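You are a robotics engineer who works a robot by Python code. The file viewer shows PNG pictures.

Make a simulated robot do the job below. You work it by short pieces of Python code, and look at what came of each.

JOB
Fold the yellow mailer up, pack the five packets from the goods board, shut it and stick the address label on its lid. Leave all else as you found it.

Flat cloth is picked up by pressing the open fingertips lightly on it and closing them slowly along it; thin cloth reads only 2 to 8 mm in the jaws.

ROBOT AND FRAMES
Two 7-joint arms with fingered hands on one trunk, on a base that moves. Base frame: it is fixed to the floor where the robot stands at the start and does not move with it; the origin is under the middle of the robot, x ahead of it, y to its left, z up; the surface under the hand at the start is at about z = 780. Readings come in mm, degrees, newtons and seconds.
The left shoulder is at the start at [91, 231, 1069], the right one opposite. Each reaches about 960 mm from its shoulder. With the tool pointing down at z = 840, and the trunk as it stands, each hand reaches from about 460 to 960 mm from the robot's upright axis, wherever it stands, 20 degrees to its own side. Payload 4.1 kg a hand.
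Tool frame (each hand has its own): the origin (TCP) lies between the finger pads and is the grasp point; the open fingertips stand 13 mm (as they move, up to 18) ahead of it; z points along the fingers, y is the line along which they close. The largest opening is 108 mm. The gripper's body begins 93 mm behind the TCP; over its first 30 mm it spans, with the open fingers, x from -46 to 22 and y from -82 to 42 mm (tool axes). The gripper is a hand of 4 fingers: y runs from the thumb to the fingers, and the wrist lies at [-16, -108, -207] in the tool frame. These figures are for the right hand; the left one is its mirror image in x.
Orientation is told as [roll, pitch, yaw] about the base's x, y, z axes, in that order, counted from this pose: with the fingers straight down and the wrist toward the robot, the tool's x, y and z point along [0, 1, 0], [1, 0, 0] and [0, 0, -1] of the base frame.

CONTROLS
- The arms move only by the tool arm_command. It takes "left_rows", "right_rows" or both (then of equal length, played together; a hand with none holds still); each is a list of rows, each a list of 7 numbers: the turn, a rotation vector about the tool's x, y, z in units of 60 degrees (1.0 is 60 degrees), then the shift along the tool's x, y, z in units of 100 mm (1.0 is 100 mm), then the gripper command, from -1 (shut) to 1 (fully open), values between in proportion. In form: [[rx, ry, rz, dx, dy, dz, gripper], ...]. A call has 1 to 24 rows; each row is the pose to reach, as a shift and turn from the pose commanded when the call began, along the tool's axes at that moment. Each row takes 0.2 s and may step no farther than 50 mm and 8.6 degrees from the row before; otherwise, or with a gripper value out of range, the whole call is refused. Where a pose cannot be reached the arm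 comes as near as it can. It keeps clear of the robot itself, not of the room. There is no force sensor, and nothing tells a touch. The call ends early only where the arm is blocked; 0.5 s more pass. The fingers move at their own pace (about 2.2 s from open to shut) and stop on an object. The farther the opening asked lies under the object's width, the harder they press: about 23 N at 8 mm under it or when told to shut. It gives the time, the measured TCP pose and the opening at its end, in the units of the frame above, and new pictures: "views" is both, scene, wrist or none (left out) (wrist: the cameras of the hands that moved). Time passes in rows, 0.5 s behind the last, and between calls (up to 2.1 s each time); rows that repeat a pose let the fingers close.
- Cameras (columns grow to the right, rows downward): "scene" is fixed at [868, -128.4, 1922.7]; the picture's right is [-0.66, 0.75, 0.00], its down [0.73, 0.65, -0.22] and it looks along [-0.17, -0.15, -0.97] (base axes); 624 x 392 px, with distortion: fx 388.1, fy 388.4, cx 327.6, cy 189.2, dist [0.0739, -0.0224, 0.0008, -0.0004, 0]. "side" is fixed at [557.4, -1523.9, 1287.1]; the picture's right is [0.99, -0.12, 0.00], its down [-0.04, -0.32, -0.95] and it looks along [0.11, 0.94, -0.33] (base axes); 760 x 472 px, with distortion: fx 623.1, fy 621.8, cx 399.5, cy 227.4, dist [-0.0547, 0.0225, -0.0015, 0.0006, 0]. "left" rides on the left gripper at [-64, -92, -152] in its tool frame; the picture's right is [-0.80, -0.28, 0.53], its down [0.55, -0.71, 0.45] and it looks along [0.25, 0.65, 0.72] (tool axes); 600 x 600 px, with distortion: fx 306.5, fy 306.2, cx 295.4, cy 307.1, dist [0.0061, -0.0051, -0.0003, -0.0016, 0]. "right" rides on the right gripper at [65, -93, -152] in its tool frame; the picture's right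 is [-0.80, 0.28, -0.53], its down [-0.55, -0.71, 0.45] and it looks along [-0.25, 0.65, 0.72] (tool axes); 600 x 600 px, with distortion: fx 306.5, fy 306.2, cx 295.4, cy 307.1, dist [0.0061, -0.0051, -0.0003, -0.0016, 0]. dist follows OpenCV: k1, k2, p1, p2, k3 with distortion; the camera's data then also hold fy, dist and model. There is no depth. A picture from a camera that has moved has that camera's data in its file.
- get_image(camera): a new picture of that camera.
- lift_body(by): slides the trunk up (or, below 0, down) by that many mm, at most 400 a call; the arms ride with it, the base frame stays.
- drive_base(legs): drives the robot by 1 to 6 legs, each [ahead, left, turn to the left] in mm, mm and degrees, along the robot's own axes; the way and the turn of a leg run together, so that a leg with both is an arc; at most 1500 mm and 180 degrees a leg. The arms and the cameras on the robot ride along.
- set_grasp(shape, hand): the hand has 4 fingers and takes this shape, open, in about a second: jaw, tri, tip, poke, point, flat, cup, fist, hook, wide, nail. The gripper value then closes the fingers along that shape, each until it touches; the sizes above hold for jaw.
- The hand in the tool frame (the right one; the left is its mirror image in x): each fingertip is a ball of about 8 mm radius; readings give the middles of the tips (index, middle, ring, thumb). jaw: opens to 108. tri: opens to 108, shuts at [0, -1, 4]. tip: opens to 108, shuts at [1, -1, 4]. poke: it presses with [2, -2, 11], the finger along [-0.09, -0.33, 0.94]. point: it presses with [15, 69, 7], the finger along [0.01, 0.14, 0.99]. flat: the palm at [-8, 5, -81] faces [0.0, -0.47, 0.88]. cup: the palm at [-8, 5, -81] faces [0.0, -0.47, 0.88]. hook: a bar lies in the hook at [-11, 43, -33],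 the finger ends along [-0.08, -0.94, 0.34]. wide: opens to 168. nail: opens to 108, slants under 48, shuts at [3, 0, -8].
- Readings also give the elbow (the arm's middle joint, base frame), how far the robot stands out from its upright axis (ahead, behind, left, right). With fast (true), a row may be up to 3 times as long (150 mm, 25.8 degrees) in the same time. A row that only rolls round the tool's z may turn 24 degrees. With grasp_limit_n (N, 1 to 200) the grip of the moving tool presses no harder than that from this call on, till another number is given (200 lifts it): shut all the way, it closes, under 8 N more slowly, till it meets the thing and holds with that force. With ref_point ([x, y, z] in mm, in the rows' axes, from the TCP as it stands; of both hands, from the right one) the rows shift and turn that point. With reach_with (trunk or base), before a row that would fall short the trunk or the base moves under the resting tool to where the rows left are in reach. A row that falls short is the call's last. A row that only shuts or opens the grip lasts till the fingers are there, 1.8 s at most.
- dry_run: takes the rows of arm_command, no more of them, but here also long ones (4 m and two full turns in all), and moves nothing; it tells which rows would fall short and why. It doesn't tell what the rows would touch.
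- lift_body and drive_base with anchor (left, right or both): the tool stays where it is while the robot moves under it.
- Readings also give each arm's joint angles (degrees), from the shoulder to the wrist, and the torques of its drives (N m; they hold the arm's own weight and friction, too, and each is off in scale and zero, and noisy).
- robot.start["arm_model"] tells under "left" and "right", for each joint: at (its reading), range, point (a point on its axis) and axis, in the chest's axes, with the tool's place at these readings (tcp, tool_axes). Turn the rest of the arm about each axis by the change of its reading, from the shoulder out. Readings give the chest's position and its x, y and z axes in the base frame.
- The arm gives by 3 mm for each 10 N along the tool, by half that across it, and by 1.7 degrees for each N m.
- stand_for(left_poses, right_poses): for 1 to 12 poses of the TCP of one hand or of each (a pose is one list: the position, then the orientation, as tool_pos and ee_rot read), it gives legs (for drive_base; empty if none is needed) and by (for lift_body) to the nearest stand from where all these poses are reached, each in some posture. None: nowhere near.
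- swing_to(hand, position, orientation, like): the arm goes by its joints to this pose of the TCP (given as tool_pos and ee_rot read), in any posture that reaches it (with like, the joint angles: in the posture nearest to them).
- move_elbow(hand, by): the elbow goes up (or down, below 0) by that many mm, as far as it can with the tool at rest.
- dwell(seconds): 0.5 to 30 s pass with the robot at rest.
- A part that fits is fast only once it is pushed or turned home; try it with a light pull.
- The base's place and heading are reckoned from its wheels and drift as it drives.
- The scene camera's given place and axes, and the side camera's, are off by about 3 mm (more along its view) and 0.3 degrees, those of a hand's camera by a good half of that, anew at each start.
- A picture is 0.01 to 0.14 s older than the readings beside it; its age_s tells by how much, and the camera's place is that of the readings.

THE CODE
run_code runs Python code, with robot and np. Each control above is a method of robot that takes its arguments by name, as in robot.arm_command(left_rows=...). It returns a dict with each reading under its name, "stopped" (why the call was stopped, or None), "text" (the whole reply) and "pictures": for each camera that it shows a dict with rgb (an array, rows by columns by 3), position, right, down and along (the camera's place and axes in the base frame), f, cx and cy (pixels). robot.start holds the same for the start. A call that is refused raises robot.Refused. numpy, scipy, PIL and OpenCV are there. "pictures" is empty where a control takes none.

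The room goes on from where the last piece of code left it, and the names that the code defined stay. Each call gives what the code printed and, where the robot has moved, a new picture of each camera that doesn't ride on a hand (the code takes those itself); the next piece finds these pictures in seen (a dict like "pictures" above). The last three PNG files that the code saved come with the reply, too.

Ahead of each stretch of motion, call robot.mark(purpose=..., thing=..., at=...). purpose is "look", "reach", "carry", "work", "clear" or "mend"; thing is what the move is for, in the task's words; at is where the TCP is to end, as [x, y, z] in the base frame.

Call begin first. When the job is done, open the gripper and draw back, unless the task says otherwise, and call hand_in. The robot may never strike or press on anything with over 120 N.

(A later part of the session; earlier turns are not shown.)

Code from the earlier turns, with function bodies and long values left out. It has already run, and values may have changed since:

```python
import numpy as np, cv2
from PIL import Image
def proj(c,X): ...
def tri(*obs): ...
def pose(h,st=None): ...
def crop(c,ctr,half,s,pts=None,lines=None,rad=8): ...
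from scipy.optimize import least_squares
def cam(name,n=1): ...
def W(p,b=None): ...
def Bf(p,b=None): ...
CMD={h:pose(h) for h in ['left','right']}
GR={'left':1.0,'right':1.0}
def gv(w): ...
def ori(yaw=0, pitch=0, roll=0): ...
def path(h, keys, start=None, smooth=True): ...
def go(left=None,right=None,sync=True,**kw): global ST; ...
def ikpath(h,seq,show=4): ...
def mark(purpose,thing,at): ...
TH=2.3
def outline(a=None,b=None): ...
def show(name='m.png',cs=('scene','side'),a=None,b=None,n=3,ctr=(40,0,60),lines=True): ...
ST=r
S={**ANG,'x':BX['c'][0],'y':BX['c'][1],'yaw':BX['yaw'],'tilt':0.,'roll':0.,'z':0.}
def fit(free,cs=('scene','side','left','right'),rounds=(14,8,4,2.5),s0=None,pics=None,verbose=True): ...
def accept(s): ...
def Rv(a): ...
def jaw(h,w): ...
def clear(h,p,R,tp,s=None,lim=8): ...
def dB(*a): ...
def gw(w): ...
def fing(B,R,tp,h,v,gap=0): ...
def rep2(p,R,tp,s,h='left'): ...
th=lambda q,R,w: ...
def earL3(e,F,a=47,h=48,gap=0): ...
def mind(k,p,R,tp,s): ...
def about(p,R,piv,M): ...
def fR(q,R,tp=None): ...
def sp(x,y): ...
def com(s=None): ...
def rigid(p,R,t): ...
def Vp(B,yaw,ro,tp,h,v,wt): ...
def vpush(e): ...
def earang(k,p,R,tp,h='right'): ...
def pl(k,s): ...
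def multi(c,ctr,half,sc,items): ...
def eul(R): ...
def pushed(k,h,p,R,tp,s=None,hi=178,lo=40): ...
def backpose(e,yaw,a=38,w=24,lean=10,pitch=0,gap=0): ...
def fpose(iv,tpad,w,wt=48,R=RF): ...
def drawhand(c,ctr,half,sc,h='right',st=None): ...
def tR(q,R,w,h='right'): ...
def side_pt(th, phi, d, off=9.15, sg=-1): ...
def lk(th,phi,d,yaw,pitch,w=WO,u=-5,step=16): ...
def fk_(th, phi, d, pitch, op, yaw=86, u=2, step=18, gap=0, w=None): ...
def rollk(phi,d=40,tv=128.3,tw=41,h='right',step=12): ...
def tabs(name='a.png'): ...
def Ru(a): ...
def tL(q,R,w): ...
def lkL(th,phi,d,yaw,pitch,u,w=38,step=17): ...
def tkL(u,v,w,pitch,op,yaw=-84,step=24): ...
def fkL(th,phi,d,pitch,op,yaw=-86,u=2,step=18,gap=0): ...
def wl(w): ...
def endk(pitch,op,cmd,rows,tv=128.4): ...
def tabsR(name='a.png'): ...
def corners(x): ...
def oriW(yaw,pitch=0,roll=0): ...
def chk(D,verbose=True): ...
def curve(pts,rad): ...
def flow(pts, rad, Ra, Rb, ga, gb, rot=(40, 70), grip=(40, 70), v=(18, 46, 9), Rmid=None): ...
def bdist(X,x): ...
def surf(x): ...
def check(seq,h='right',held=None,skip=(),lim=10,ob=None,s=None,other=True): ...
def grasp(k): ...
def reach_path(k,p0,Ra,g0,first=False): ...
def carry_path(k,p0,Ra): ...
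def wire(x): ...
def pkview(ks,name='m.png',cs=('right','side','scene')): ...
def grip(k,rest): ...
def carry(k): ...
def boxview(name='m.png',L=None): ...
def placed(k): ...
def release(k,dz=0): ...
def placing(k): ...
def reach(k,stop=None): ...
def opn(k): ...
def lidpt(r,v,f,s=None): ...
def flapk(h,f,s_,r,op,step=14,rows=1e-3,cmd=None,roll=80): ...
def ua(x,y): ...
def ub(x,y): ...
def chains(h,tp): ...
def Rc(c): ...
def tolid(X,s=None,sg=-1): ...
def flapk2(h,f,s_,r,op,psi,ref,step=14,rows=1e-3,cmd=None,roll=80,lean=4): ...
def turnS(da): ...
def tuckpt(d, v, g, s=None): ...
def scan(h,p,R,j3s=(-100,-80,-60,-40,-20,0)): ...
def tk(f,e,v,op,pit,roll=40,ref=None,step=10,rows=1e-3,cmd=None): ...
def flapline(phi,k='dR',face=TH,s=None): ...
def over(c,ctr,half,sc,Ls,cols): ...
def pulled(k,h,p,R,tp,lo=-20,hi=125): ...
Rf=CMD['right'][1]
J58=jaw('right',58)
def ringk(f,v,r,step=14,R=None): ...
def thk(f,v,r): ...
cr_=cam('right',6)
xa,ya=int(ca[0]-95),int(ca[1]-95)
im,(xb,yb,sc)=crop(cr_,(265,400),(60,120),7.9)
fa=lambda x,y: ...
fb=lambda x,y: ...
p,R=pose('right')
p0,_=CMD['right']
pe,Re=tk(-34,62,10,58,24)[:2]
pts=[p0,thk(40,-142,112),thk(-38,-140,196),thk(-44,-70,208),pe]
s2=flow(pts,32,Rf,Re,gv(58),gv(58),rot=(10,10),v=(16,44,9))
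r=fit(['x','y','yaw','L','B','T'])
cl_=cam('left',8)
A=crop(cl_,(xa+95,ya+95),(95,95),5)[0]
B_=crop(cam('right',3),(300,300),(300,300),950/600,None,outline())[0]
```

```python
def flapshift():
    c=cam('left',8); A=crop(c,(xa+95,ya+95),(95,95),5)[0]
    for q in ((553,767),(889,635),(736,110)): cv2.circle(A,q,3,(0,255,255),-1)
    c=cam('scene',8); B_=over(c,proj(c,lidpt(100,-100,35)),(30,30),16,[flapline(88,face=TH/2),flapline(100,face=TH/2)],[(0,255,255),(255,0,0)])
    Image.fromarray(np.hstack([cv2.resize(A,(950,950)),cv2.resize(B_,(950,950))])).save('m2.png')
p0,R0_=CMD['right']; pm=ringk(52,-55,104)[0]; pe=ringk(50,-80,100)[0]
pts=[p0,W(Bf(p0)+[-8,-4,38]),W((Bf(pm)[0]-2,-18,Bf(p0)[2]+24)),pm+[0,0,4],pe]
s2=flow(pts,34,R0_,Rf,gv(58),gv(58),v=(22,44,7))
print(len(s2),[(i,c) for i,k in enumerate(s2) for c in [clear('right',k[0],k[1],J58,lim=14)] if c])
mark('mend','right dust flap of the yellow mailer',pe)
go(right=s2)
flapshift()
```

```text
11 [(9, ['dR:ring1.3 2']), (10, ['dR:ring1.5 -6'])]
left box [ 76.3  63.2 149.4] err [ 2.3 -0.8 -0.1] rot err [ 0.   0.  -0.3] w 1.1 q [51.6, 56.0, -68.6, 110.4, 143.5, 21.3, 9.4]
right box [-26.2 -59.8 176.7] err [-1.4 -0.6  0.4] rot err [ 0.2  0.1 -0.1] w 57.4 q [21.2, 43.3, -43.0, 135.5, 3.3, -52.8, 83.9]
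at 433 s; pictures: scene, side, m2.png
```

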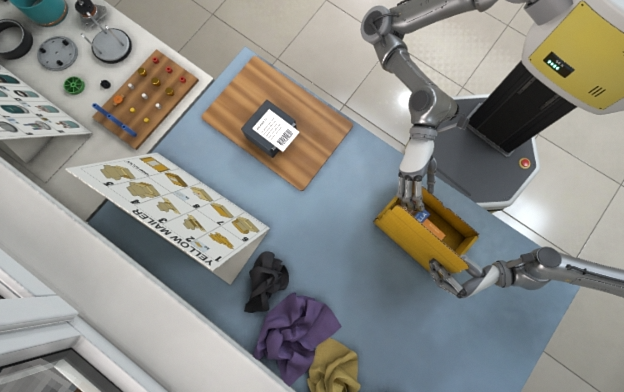

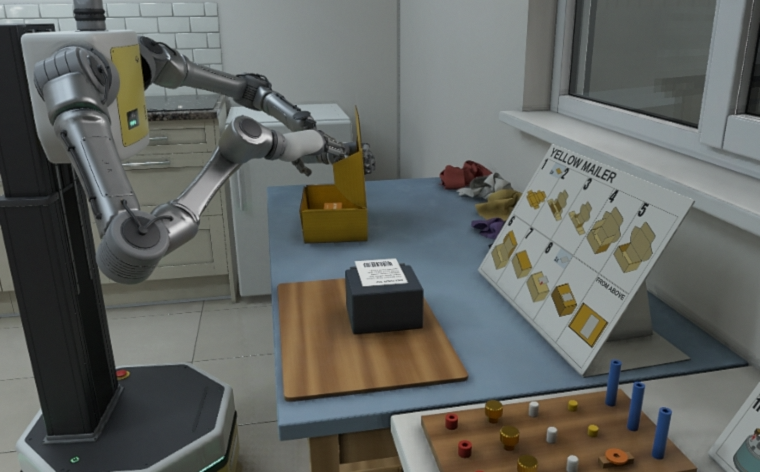

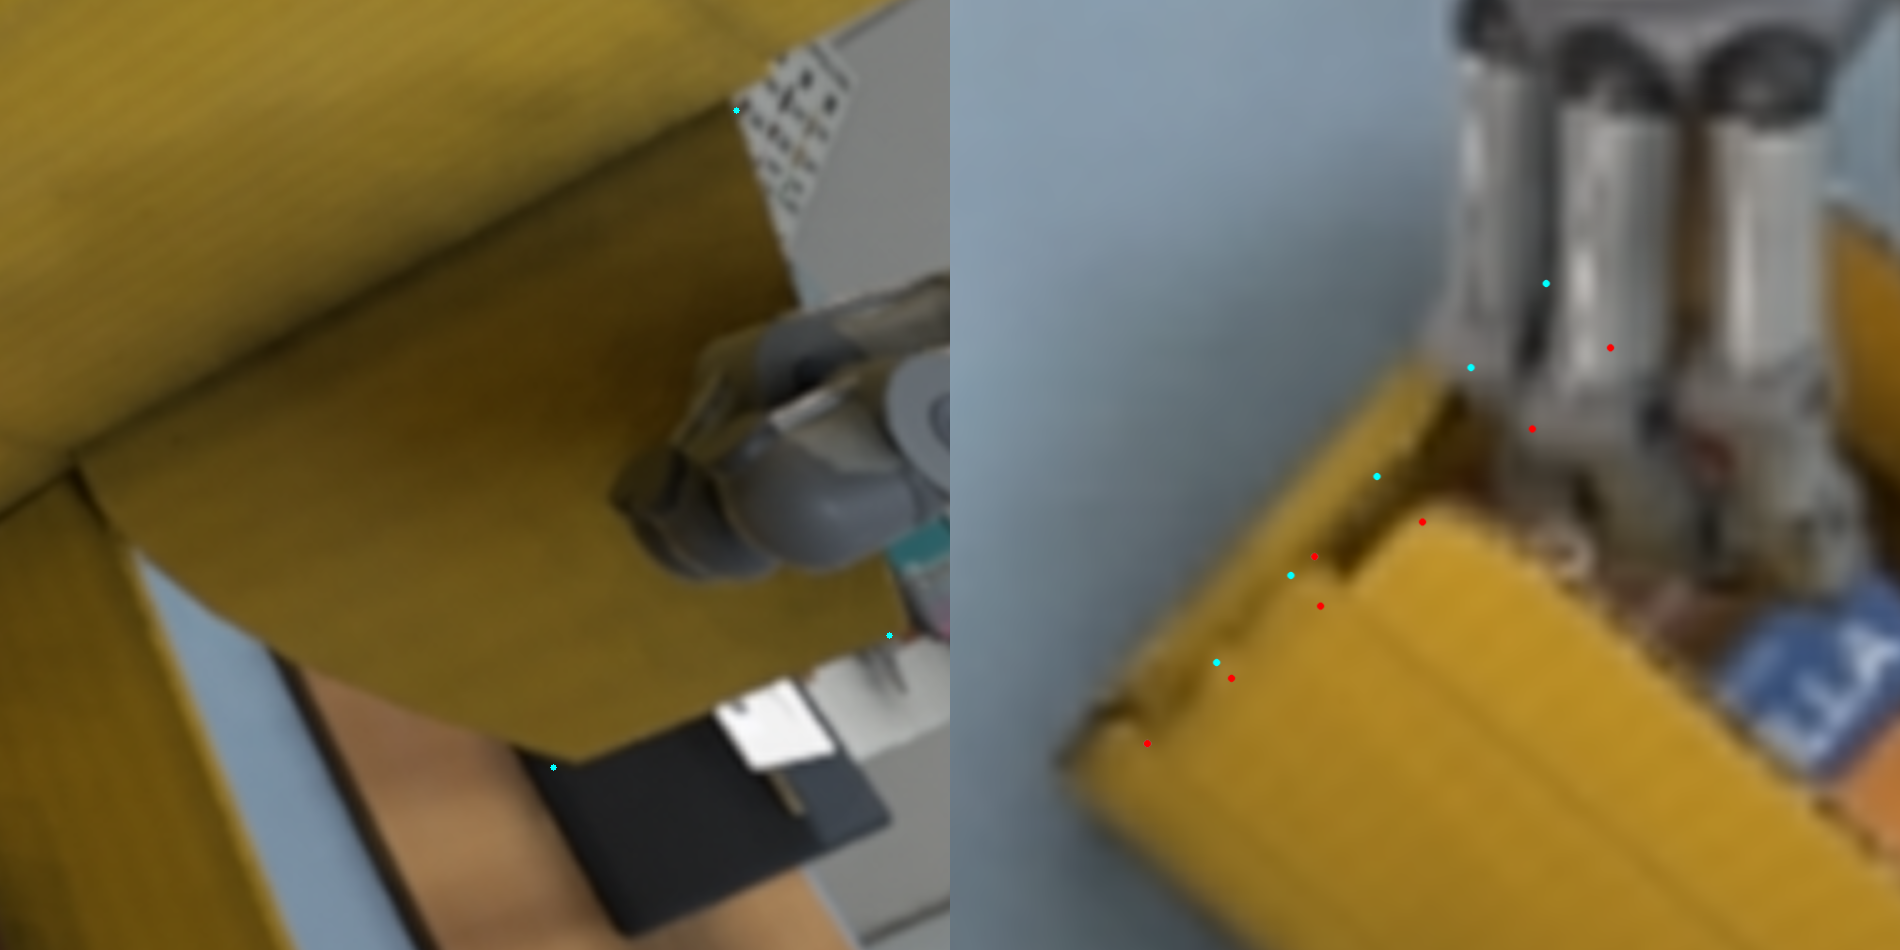

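```python
S['dR']=88; S['T']=0
p0,R0_=CMD['right']; pe,Re=tk(-30,63,10,58,24)[:2]
pts=[p0,W(Bf(p0)+[-4,22,26]),W((Bf(p0)[0]+14,-16,Bf(pe)[2]+26)),W(Bf(pe)+[6,-2,40]),pe]
s2=flow(pts,32,R0_,Re,gv(58),gv(58),v=(20,44,12))
print(len(s2),[(i,c) for i,k in enumerate(s2) for c in [clear('right',k[0],k[1],J58,lim=14)] if c])
KT=[(-8,62,58,24),(6,59,58,24),(18,55,58,24),(30,49,58,22)]
s3=path('right',[tk(f,e,10,op,pit,step=10) for f,e,op,pit in KT],start=s2[-1])
mark('reach','tuck flap of the yellow mailer',pe)
go(right=s2)
mark('work','tuck flap of the yellow mailer',s3[-1][0])
go(right=s3)
r=fit(['x','y','yaw','L','B','T'],s0={**S,'T':33,'L':9}); accept(r)
show('m.png',cs=('scene','side','left','right'),ctr=(40,0,140))
```

```text
10 [(9, ['T:thumb1.8 9'])]
left box [ 76.2  63.3 149.4] err [ 2.2 -0.8 -0.1] rot err [ 0.   0.  -0.3] w 0.3 q [51.7, 56.1, -68.6, 110.7, 143.6, 21.5, 9.3]
right box [118.7   9.8 307.6] err [-0.7 -1.4  0.6] rot err [-0.  -0.1 -0. ] w 57.5 q [50.6, 35.5, -40.8, 116.1, 21.2, -60.3, 82.4]
left box [ 73.9  64.  147.8] err [ 0.  -0.  -1.7] rot err [ 0.1 -0.5 -0.6] w 1.1 q [51.1, 55.8, -68.3, 110.6, 142.6, 21.2, 9.4]
right box [ 60.4   9.7 287.5] err [-1.1 -1.5  0.8] rot err [-0.1  0.2  0. ] w 57.1 q [46.2, 35.9, -42.2, 125.7, 18.0, -67.0, 86.2]
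x=586.4(0.2) y=-16.1(0.2) yaw=-3.4(0.1) L=11.4(0.3) B=90.1(0.2) T=27.7(0.7) n [216, 420, 64, 112] res 0.52
at 437 s; pictures: scene, side, m.png
```

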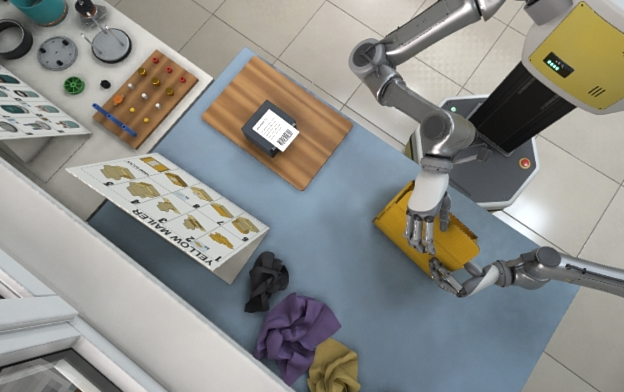

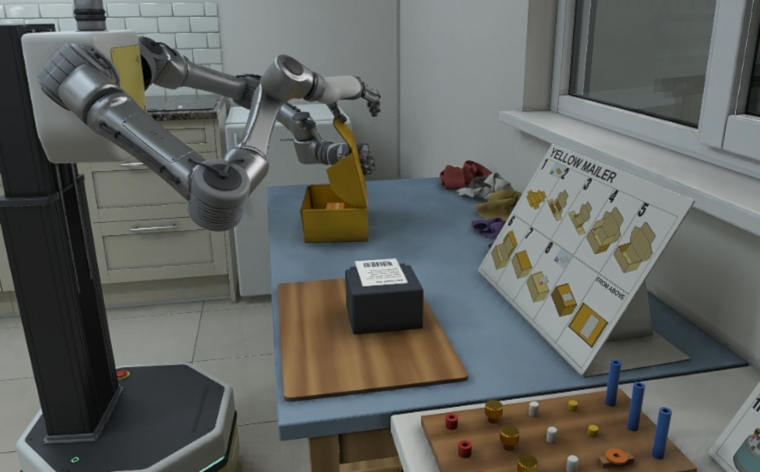

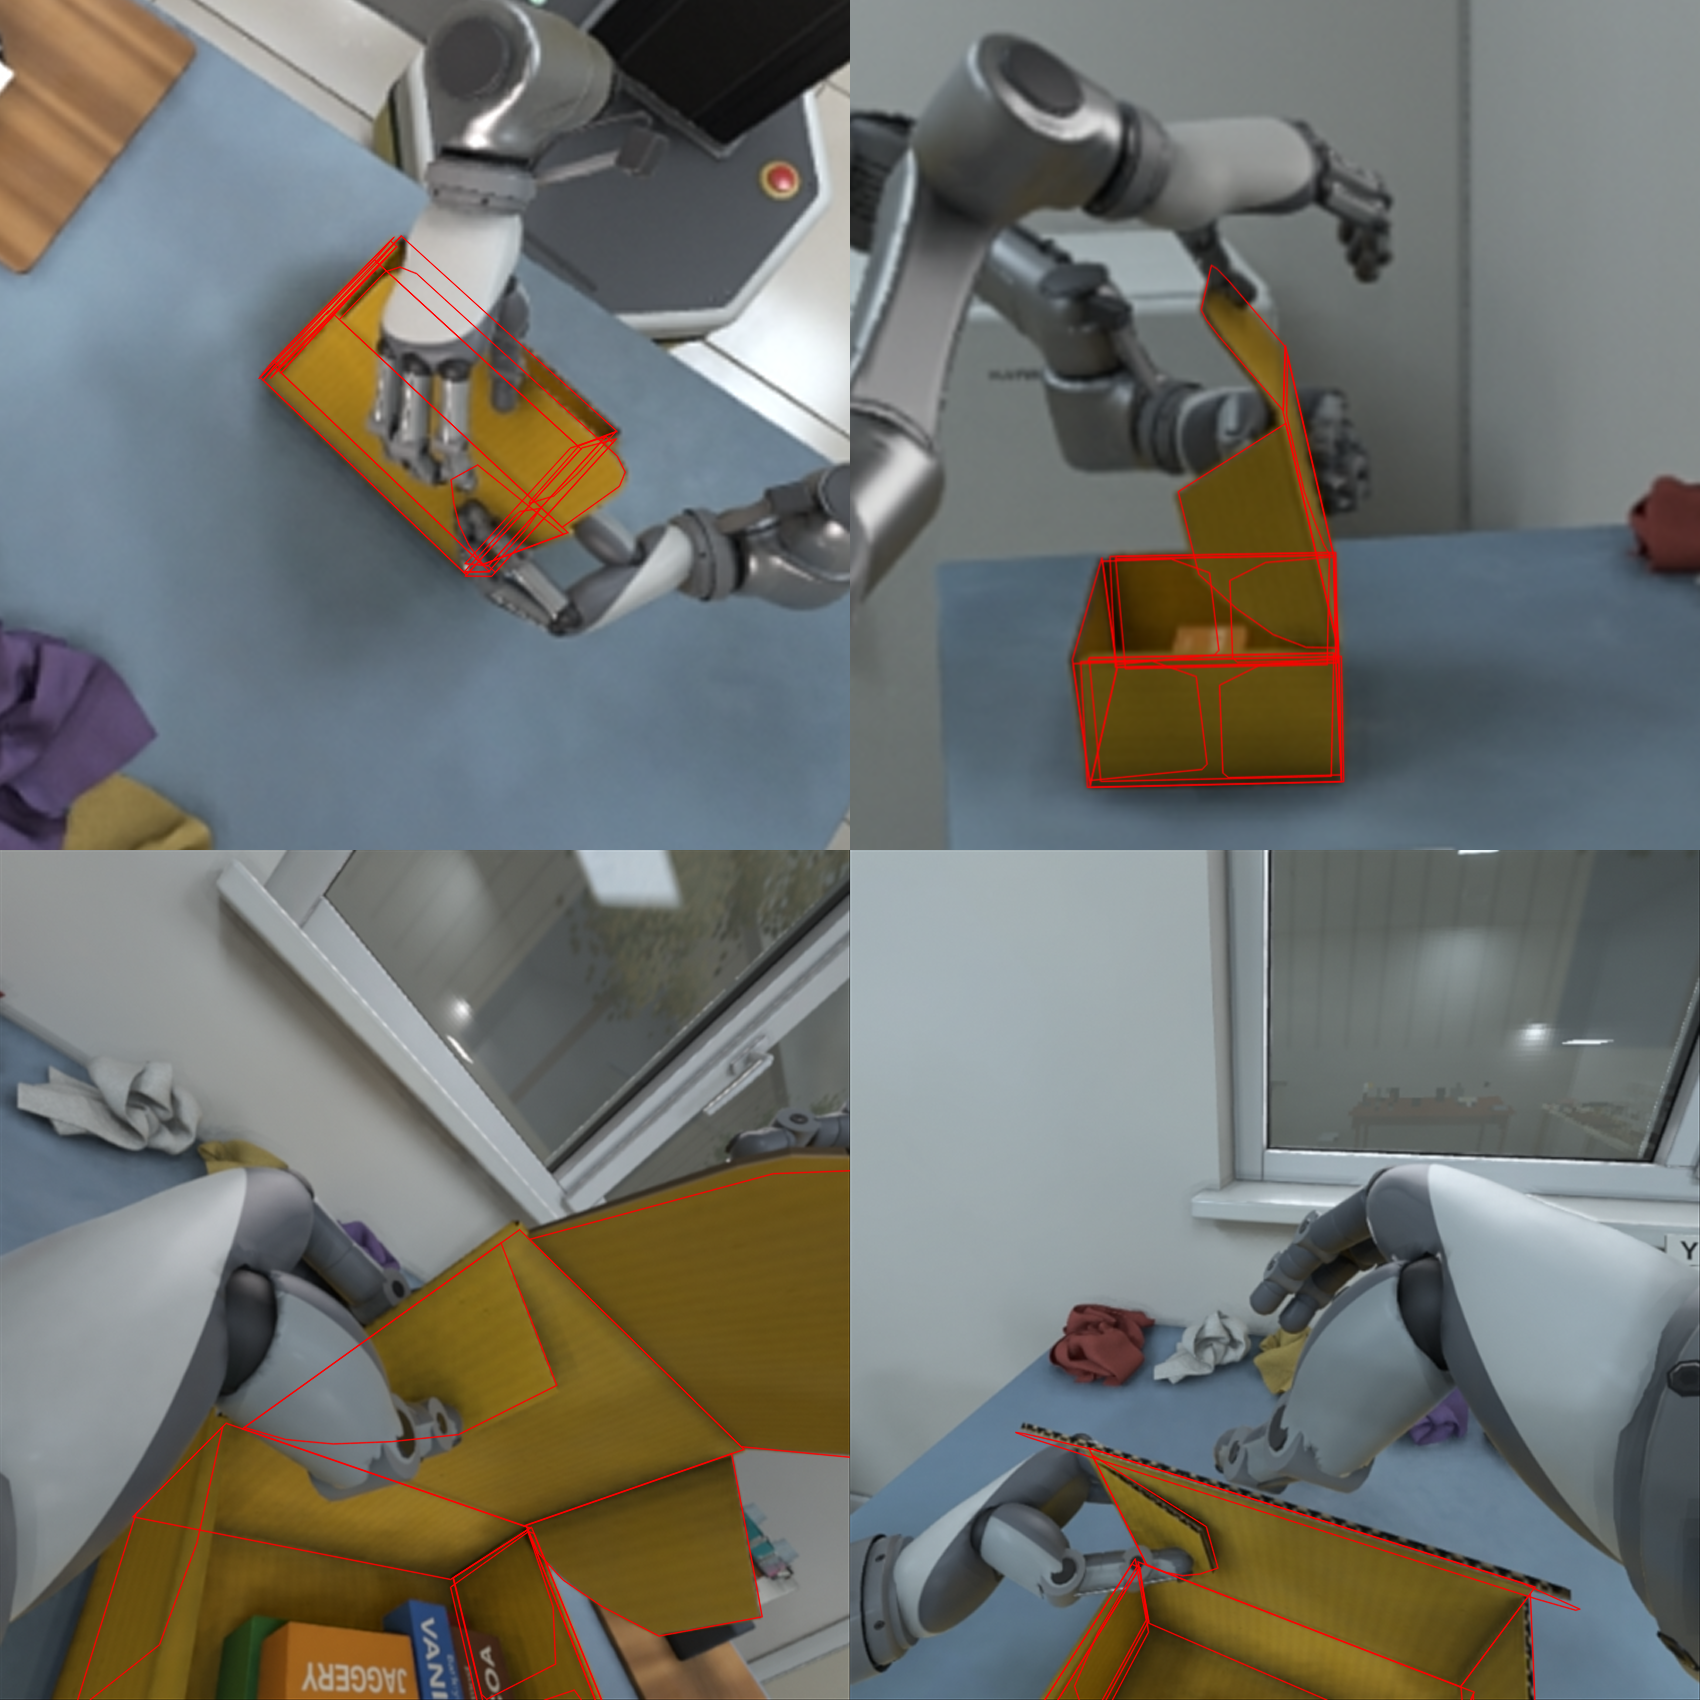

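```python
def totk(X,s=None):
    t=tolid(X,s,1); return np.array([t[0],t[2]-144.5,t[1]+107])
p,R=pose('right'); print('tip f,e,v',totk(R@np.array(ST['right_fingertips'])[3]+p).round(1))
KT=[(27,48,58,21),(37,41,58,19),(46,31,58,16)]
kt=[tk(f,e,10,op,pit,step=9) for f,e,op,pit in KT]
for k,kk in zip(KT,kt): print(k,pushed('T','right',kk[0],kk[1],jaw('right',k[2]),hi=130,lo=-30))
s3=path('right',kt)
pl_,Rl_=CMD['left']
mark('work','tuck flap of the yellow mailer',s3[-1][0])
go(right=s3,left=[(pl_+[0,0,-2],Rl_,-1.0)],sync=False)
r=fit(['x','y','yaw','L','B','T'],s0={**S,'T':60}); accept(r)
p,R=pose('right'); print('tip f,e,v',totk(R@np.array(ST['right_fingertips'])[3]+p).round(1))
show('m.png',cs=('scene','side','left','right'),ctr=(40,0,140))
```

```text
tip f,e,v [12.4 51.8  9.8]
(27, 48, 58, 21) (38, 'thumb3.0', [351.0, 10.0, -7.0])
(37, 41, 58, 19) (51, 'thumb3.0', [351.0, 10.0, -7.0])
(46, 31, 58, 16) (65, 'thumb3.0', [351.0, 10.0, -8.0])
left box [ 65.9  65.2 146.6] err [-1.5 -1.4 -0.9] rot err [-0.  -0.6 -0.7] w 1.2 q [50.8, 55.7, -68.1, 110.5, 142.1, 21.0, 9.5]
right box [ 26.3  10.3 258.4] err [-1.9 -0.9  2.6] rot err [-0.1 -0.1 -0.3] w 57.1 q [43.8, 35.8, -43.9, 129.5, 17.9, -72.3, 90.2]
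x=587.4(0.1) y=-15.3(0.2) yaw=-3.9(0.1) L=12.3(0.3) B=91.1(0.2) T=61.4(0.6) n [214, 417, 71, 96] res 0.49
tip f,e,v [39.5 34.9  8.2]
at 439 s; pictures: scene, side, m.png
```

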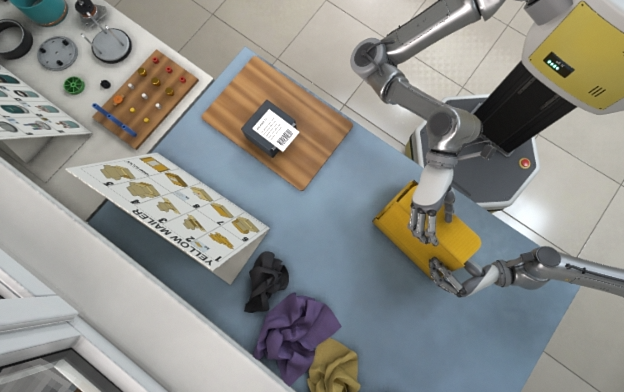

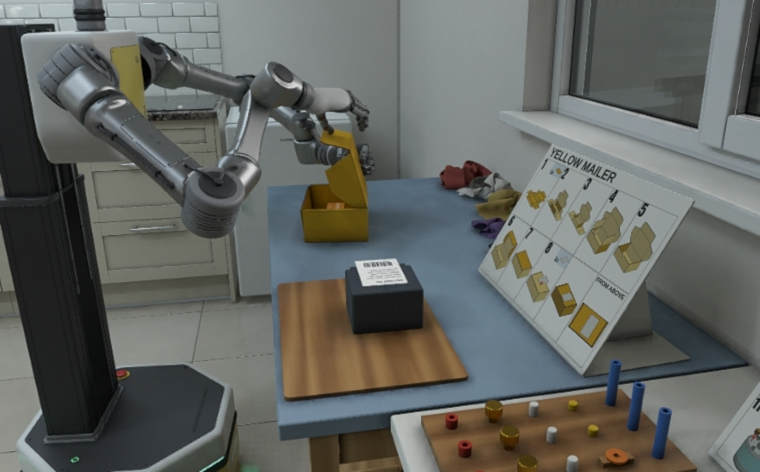

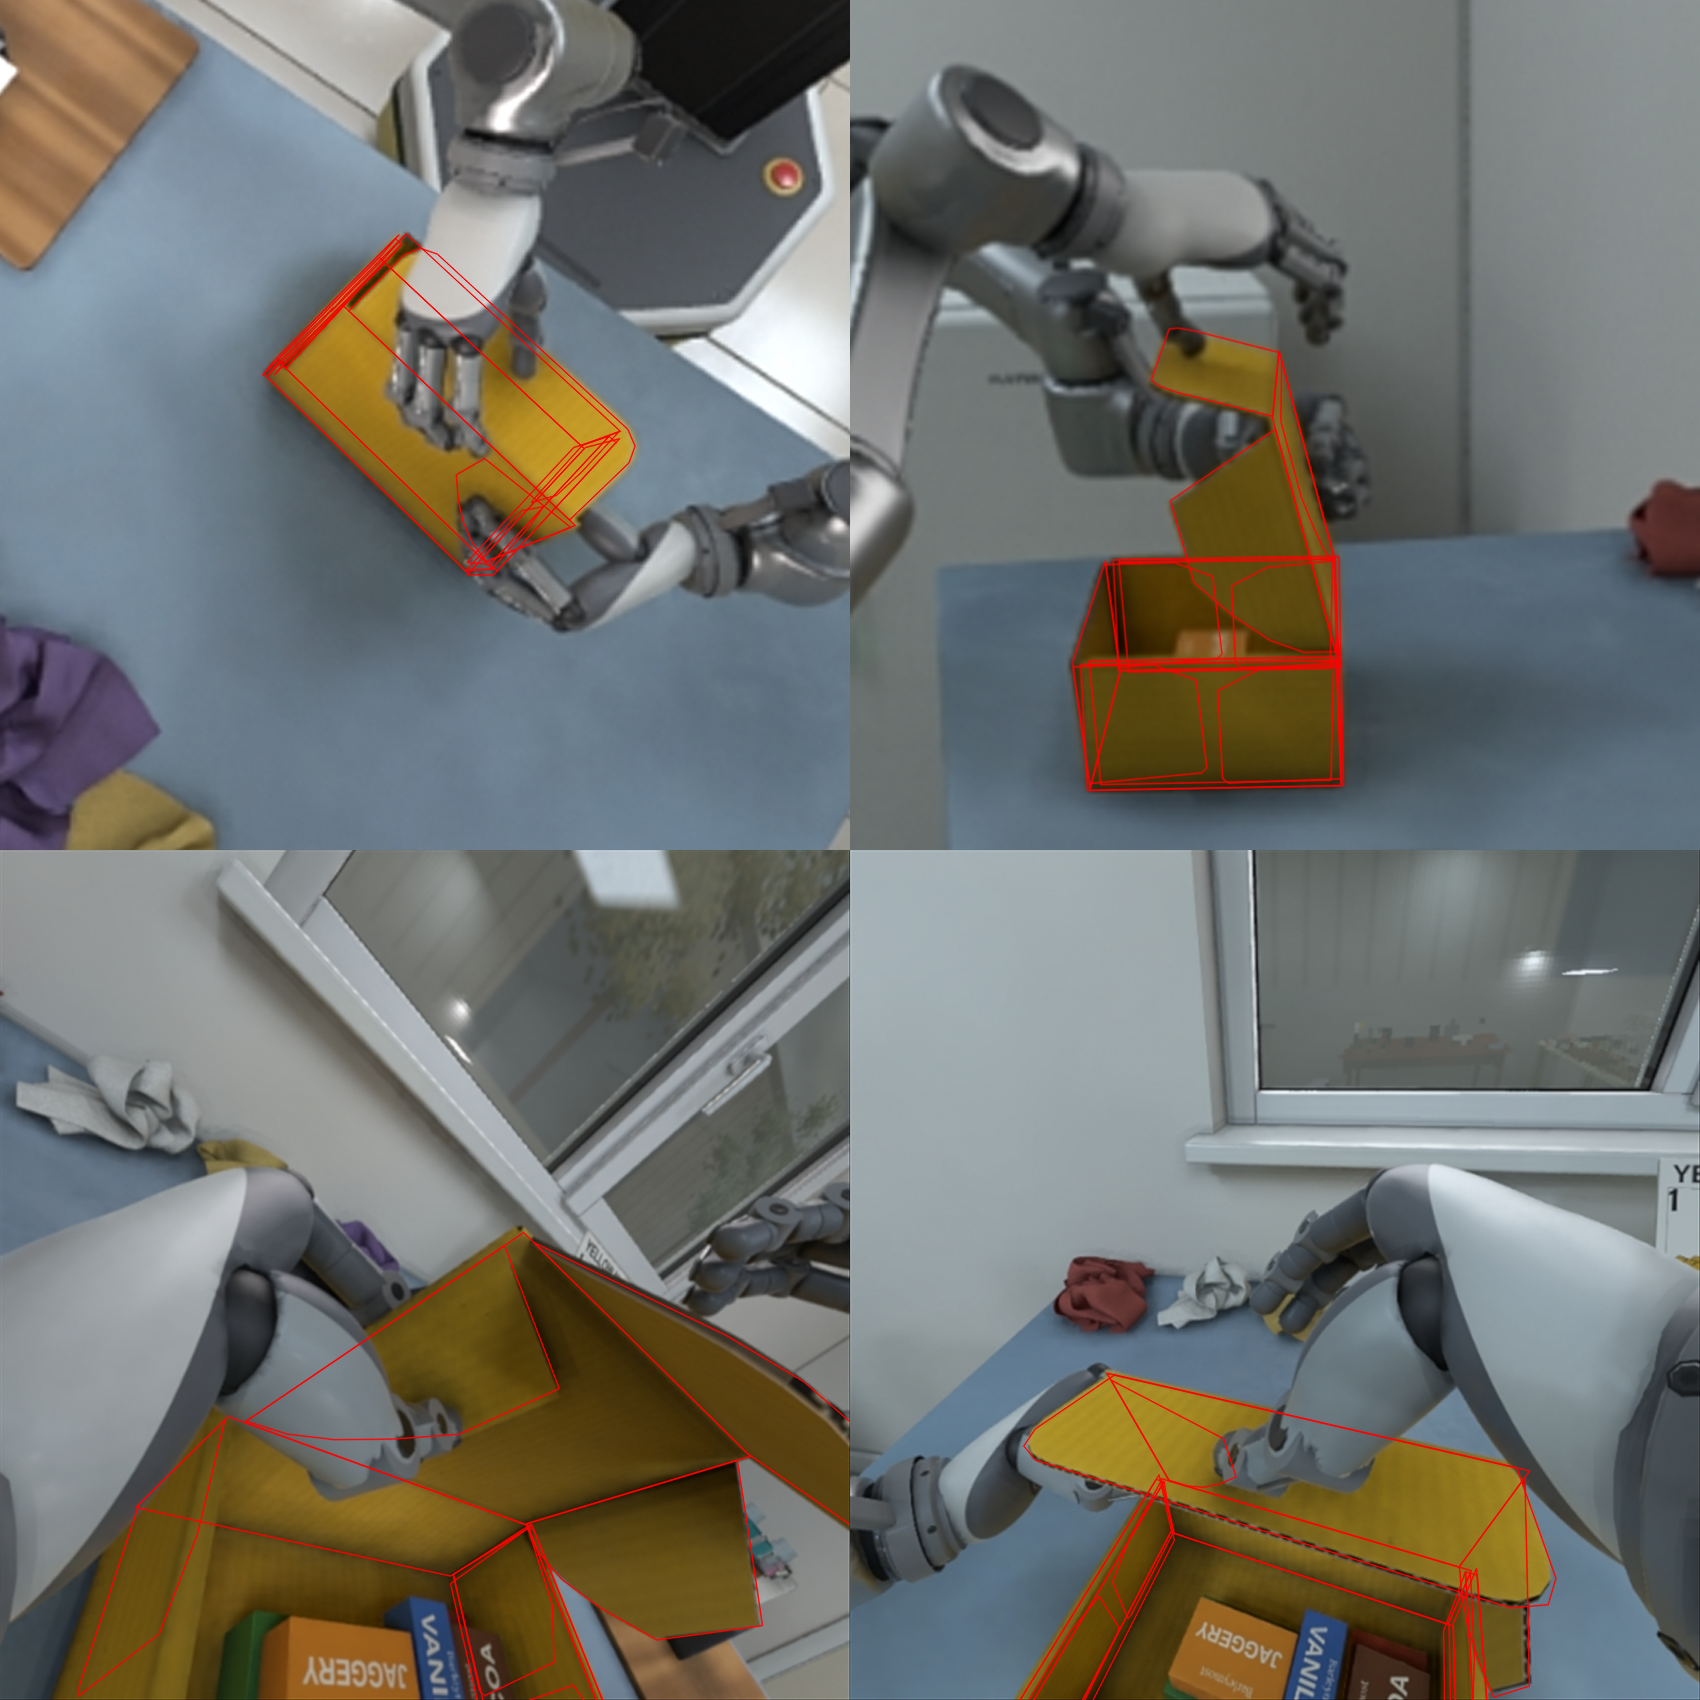

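```python
def tpose(st,d,pit,v=9,op=58,roll=40,g=9.2,step=9,rows=1e-3):
    R=Rv(-pit)@ori(0,0,roll); return (tuckpt(d,v,g,{**S,**st})-R@jaw('right',op)[3],R,gv(op),step,rows)
kt=[tpose(dict(T=T_),53,pit) for T_,pit in ((74,14),(87,11),(100,8))]
for kk,T_ in zip(kt,(74,87,100)): print(pushed('T','right',kk[0],kk[1],J58,hi=130,lo=-30),clear('right',kk[0],kk[1],J58,{'T':T_+10},lim=14),[totk(kk[1]@x+kk[0]).round(0).tolist() for x in J58])
s3=path('right',kt)
mark('work','tuck flap of the yellow mailer',s3[-1][0])
go(right=s3)
r=fit(['x','y','yaw','L','B','T','F'],s0={**S,'T':98}); accept(r)
p,R=pose('right'); print('tips f,e,v',[totk(R@x+p).round(1).tolist() for x in np.array(ST['right_fingertips'])])
show('m.png',cs=('scene','side','left','right'),ctr=(40,0,140))
```

```text
(73, 'thumb3.0', [350.0, 9.0, -7.0]) ['T:thumb3.0 9'] [[-25.0, 31.0, 20.0], [-26.0, 18.0, 5.0], [-26.0, 10.0, -12.0], [48.0, 23.0, 9.0]]
(86, 'thumb3.0', [350.0, 9.0, -7.0]) ['L:ring3.0 12', 'T:thumb3.0 9'] [[-21.0, 15.0, 20.0], [-21.0, 3.0, 5.0], [-21.0, -6.0, -12.0], [52.0, 12.0, 9.0]]
(99, 'thumb3.0', [350.0, 9.0, -7.0]) ['L:ring3.0 9', 'T:thumb3.0 9'] [[-20.0, -0.0, 20.0], [-19.0, -13.0, 5.0], [-18.0, -22.0, -12.0], [54.0, -0.0, 9.0]]
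left box [ 67.4  65.2 148.3] err [ 1.6 -1.2  0.8] rot err [-0.  -0.4 -0.3] w 2.9 q [51.1, 55.6, -68.2, 110.3, 142.6, 21.3, 9.5]
right box [ 21.1   7.8 217.4] err [-1.7 -2.4  1.5] rot err [-0.1  0.3 -0.1] w 60.4 q [42.0, 35.1, -43.9, 127.7, 23.3, -73.6, 91.3]
x=587.6(0.1) y=-15.7(0.2) yaw=-4.1(0.1) L=8.0(0.3) B=91.4(0.2) T=98.4(0.7) F=85.6(0.2) n [219, 419, 134, 124] res 0.56
tips f,e,v [[-7.9, 0.8, 16.9], [-9.1, -10.6, 3.6], [-8.6, -18.6, -13.2], [68.2, -4.0, 6.6]]
at 441 s; pictures: scene, side, m.png
```

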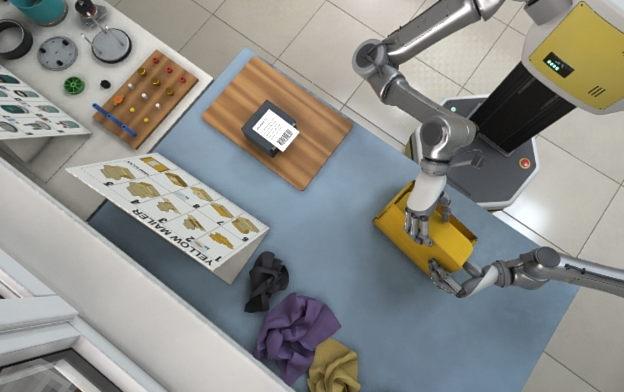

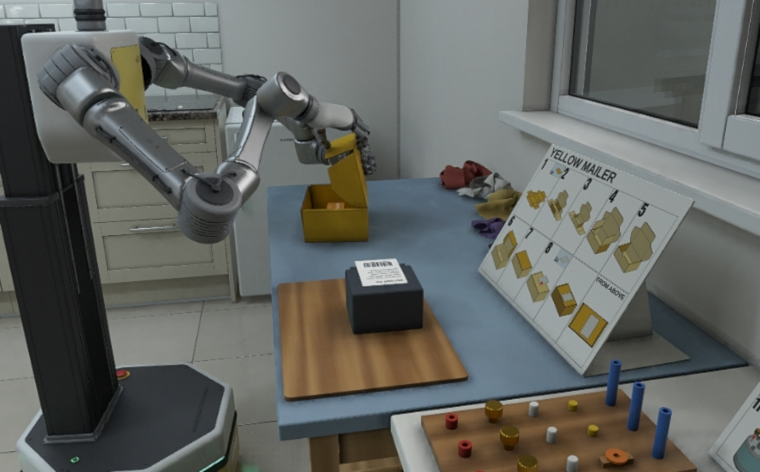

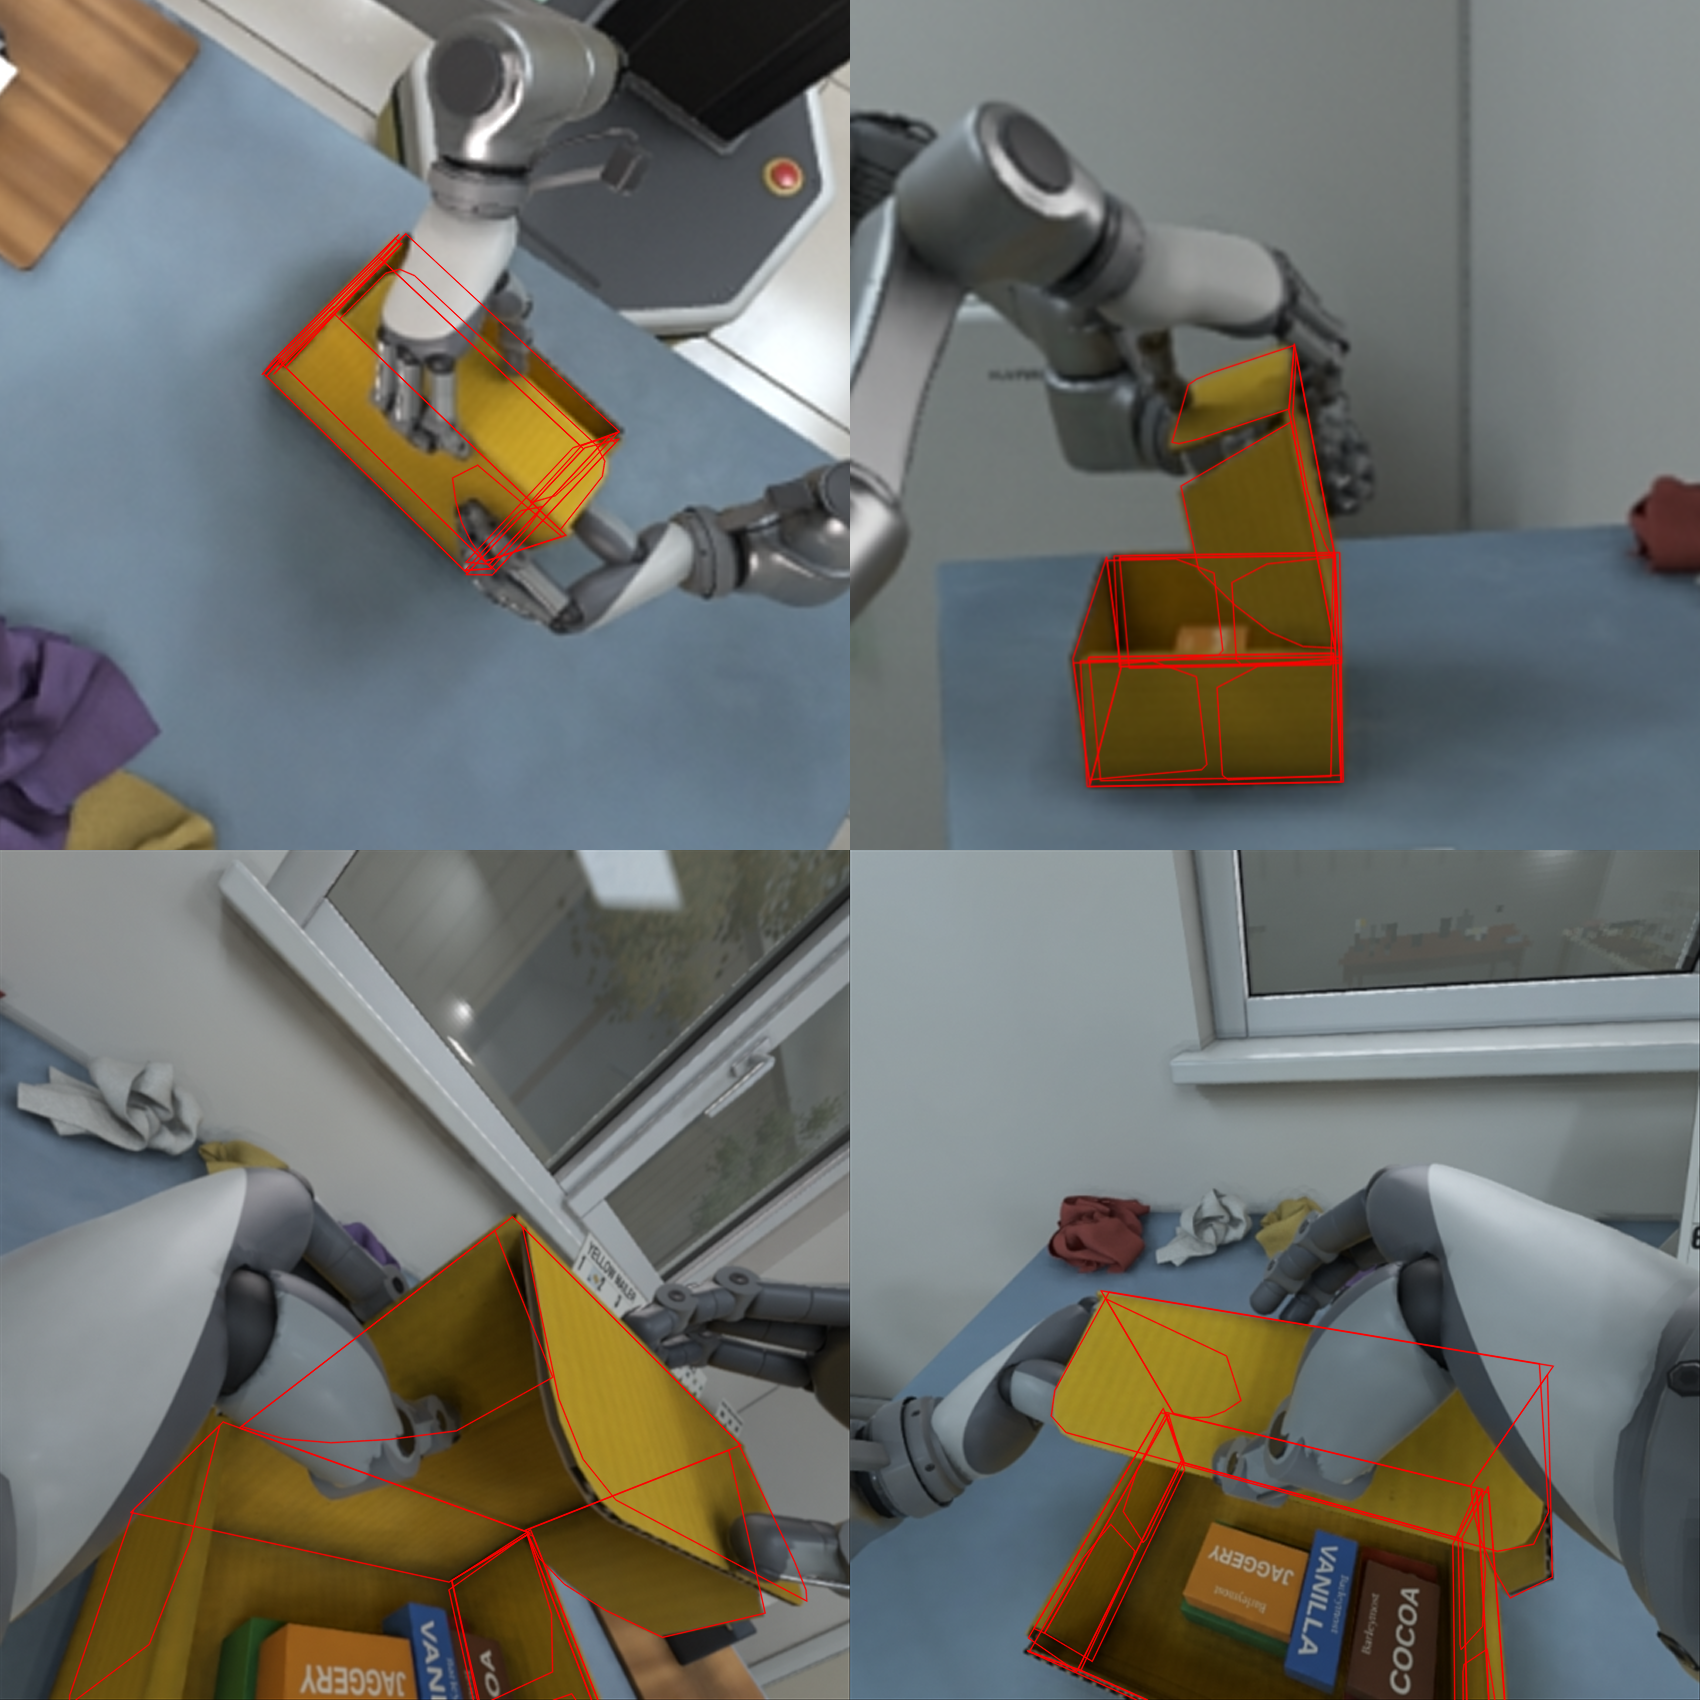

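```python
TP=np.array(ST['right_fingertips']); print(TP.round(1))
def cpose(st,pit,pre=1.0,v=7,roll=40,tp=None,step=14,rows=1e-3,g=None,info=False):
    tp=TP if tp is None else tp; s={**S,**st}; R=Rv(-pit)@ori(0,0,roll)
    def res(x):
        p=lidpt(144.5+x[1],v,x[0],s)-R@tp[3]; q=[totk(R@t+p,s) for t in tp]; T_=np.radians(s['T'])
        return [max(k[0] for k in q[:3])+9.2-pre, -q[3][0]*np.cos(T_)+q[3][1]*np.sin(T_)-8.2]
    x=least_squares(res,[55,0.]).x; p=lidpt(144.5+x[1],v,x[0],s)-R@tp[3]
    if info: print(st,pit,[totk(R@t+p,s).round(0).tolist() for t in tp],'thumb',Bf(R@tp[3]+p).round(0),'tucktip',Bf(tuckpt(72,0,0,s)).round(1))
    return (p,R,GR['right'] if g is None else g,step,rows)
pm,Rm=pose('right'); k=cpose({},8,info=True); print(Bf(k[0])-Bf(pm),Bf(CMD['right'][0])-Bf(pm))
seqc=[(dict(L=19,T=99),7),(dict(L=30,T=99),8),(dict(L=40,T=100),17),(dict(L=50,T=102),27),(dict(L=58,T=104),35),(dict(L=61,T=104),38),(dict(L=66,T=104),42)]
kc=[cpose(st,pit,info=True) for st,pit in seqc]
sr=path('right',kc); ikpath('right',sr,3)
KR=[(23,-48,73,22,10),(37,-34,74,40,11),(45,-12,76,54,12),(46,20,80,58,12)]
kl=[flapk2('left',*k,{},step=17,roll=82,lean=-5) for k in KR]
s1=path('left',kl); a,Ra,_=s1[-1]
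s2=flow([a,W(Bf(a)+[-8,45,4]),W(Bf(a)+[-70,105,20])],25,Ra,Ra,gw(58),gw(58),v=(22,40,12))
print(len(s1),len(s2),Bf(s2[-1][0]))
for i,k in enumerate(s1+s2): print(i,clear('left',k[0],k[1],wl((k[2]+1)*84),{'dL':104 if i>=len(s1)-1 else 175},lim=14))
ikpath('left',s1+s2,4)
```

```text
[[  7.6  35.7   4.3]
 [ -9.9  37.2   4.5]
 [-27.9  37.   -0.2]
 [ -4.8 -40.2   3.2]]
{} 8 [[-8.0, 4.0, 17.0], [-9.0, -8.0, 4.0], [-9.0, -16.0, -13.0], [68.0, -2.0, 7.0]] thumb [-18.   7. 209.] tucktip [-20.2  -0.  199.6]
[-0.13  0.37  2.55] [ 1.67  2.44 -1.45]
{'L': 19, 'T': 99} 7 [[-11.0, -13.0, 17.0], [-10.0, -24.0, 4.0], [-8.0, -32.0, -13.0], [64.0, -2.0, 7.0]] thumb [-38.   7. 191.] tucktip [-41.    0.  179.2]
{'L': 30, 'T': 99} 8 [[-15.0, -24.0, 17.0], [-12.0, -36.0, 4.0], [-8.0, -43.0, -13.0], [58.0, -1.0, 7.0]] thumb [-52.   7. 172.] tucktip [-58.   -0.  155.8]
{'L': 40, 'T': 100} 17 [[-15.0, -27.0, 17.0], [-12.0, -38.0, 4.0], [-8.0, -45.0, -13.0], [57.0, -2.0, 7.0]] thumb [-65.   7. 148.] tucktip [-68.4  -0.  131.2]
{'L': 50, 'T': 102} 27 [[-15.0, -29.0, 17.0], [-12.0, -40.0, 4.0], [-8.0, -47.0, -13.0], [57.0, -4.0, 7.0]] thumb [-74.   7. 122.] tucktip [-73.1   0.  104.9]
{'L': 58, 'T': 104} 35 [[-15.0, -31.0, 17.0], [-12.0, -42.0, 4.0], [-8.0, -49.0, -13.0], [57.0, -6.0, 7.0]] thumb [-76.   7. 101.] tucktip [-72.9  -0.   83.7]
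{'L': 61, 'T': 104} 38 [[-15.0, -31.0, 17.0], [-12.0, -42.0, 4.0], [-8.0, -49.0, -13.0], [57.0, -6.0, 7.0]] thumb [-77.   7.  93.] tucktip [-72.9   0.   76.1]
{'L': 66, 'T': 104} 42 [[-15.0, -32.0, 17.0], [-12.0, -43.0, 4.0], [-8.0, -50.0, -13.0], [56.0, -6.0, 7.0]] thumb [-78.   7.  81.] tucktip [-72.1   0.   63.5]
0 [ 40.  35. -45. 128.  22. -73.  92.] err 0.0 elbow [ 337. -409.  952.]
3 [ 35.  34. -47. 131.  14. -72.  92.] err 0.0 elbow [ 308. -412.  926.]
6 [ 23.  32. -53. 129. -13. -58.  89.] err 0.0 elbow [ 239. -409.  874.]
9 [  9.  26. -50. 119. -42. -35.  92.] err 0.0 elbow [ 150. -386.  830.]
6 6 [-21.17 241.18 177.3 ]
0 ['L:ring3.0 1', 'dL:ring3.0 4']
1 ['L:ring3.0 3', 'dL:ring3.0 5']
2 ['L:ring3.0 6', 'dL:ring3.0 7']
3 ['L:ring3.0 12', 'dL:ring3.0 12']
4 []
5 []
6 []
7 []
8 []
9 []
10 []
11 []
0 [ 50.  56. -68. 111. 141.  19.  10.] err 0.0 elbow [ 340.  501. 1061.]
4 [ 45.  62. -62. 113. 137.  16.  14.] err 0.0 elbow [ 302.  534. 1064.]
8 [ 27.  68. -42. 116. 127.   4.  21.] err 0.0 elbow [ 219.  575. 1050.]
11 [ 14.  70. -28. 120. 126.  -3.  22.] err 0.0 elbow [ 162.  590. 1041.]
at 441 s; pictures: none, as the robot has not moved
```

```python
s2=flow([a,W(Bf(a)+[-4,45,4]),W(Bf(a)+[-28,115,18])],25,Ra,Ra,gw(58),gw(58),v=(22,40,12))
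kc=[cpose(dict(L=19,T=99),6,step=13),cpose(dict(L=29,T=99),6,step=13)]
sr=path('right',kc); pr,Rr_=CMD['right']
mark('clear','left dust flap of the yellow mailer',s2[-1][0])
go(left=s1+s2)
r=fit(['x','y','yaw','L','B','T','dL'],s0={**S,'dL':102,'L':10}); accept(r)
p,R=pose('right'); print('tips f,e,v',[totk(R@x+p).round(1).tolist() for x in np.array(ST['right_fingertips'])])
show('m.png',cs=('scene','side','left','right'),ctr=(40,0,140))
```

```text
left box [ 22.4 250.7 175.4] err [ 1.6 -0.5  0.1] rot err [-0.1 -0.2 -0.1] w 59.1 q [17.5, 64.6, -26.7, 112.8, 120.7, -8.6, 25.3]
right box [ 22.    9.1 217.9] err [-0.5 -1.6  2. ] rot err [ 0.1  0.1 -0.1] w 57.1 q [41.8, 35.2, -43.7, 127.4, 23.3, -73.0, 91.1]
x=578.9(0.2) y=-15.7(0.2) yaw=0.6(0.1) L=11.2(0.4) B=88.7(0.3) T=98.1(1.1) dL=99.3(0.9) n [290, 395, 139, 82] res 0.56
tips f,e,v [[-16.6, 0.1, 12.9], [-15.2, -10.5, -1.0], [-14.8, -19.0, -17.4], [58.1, -3.9, 9.6]]
at 443 s; pictures: scene, side, m.png
```

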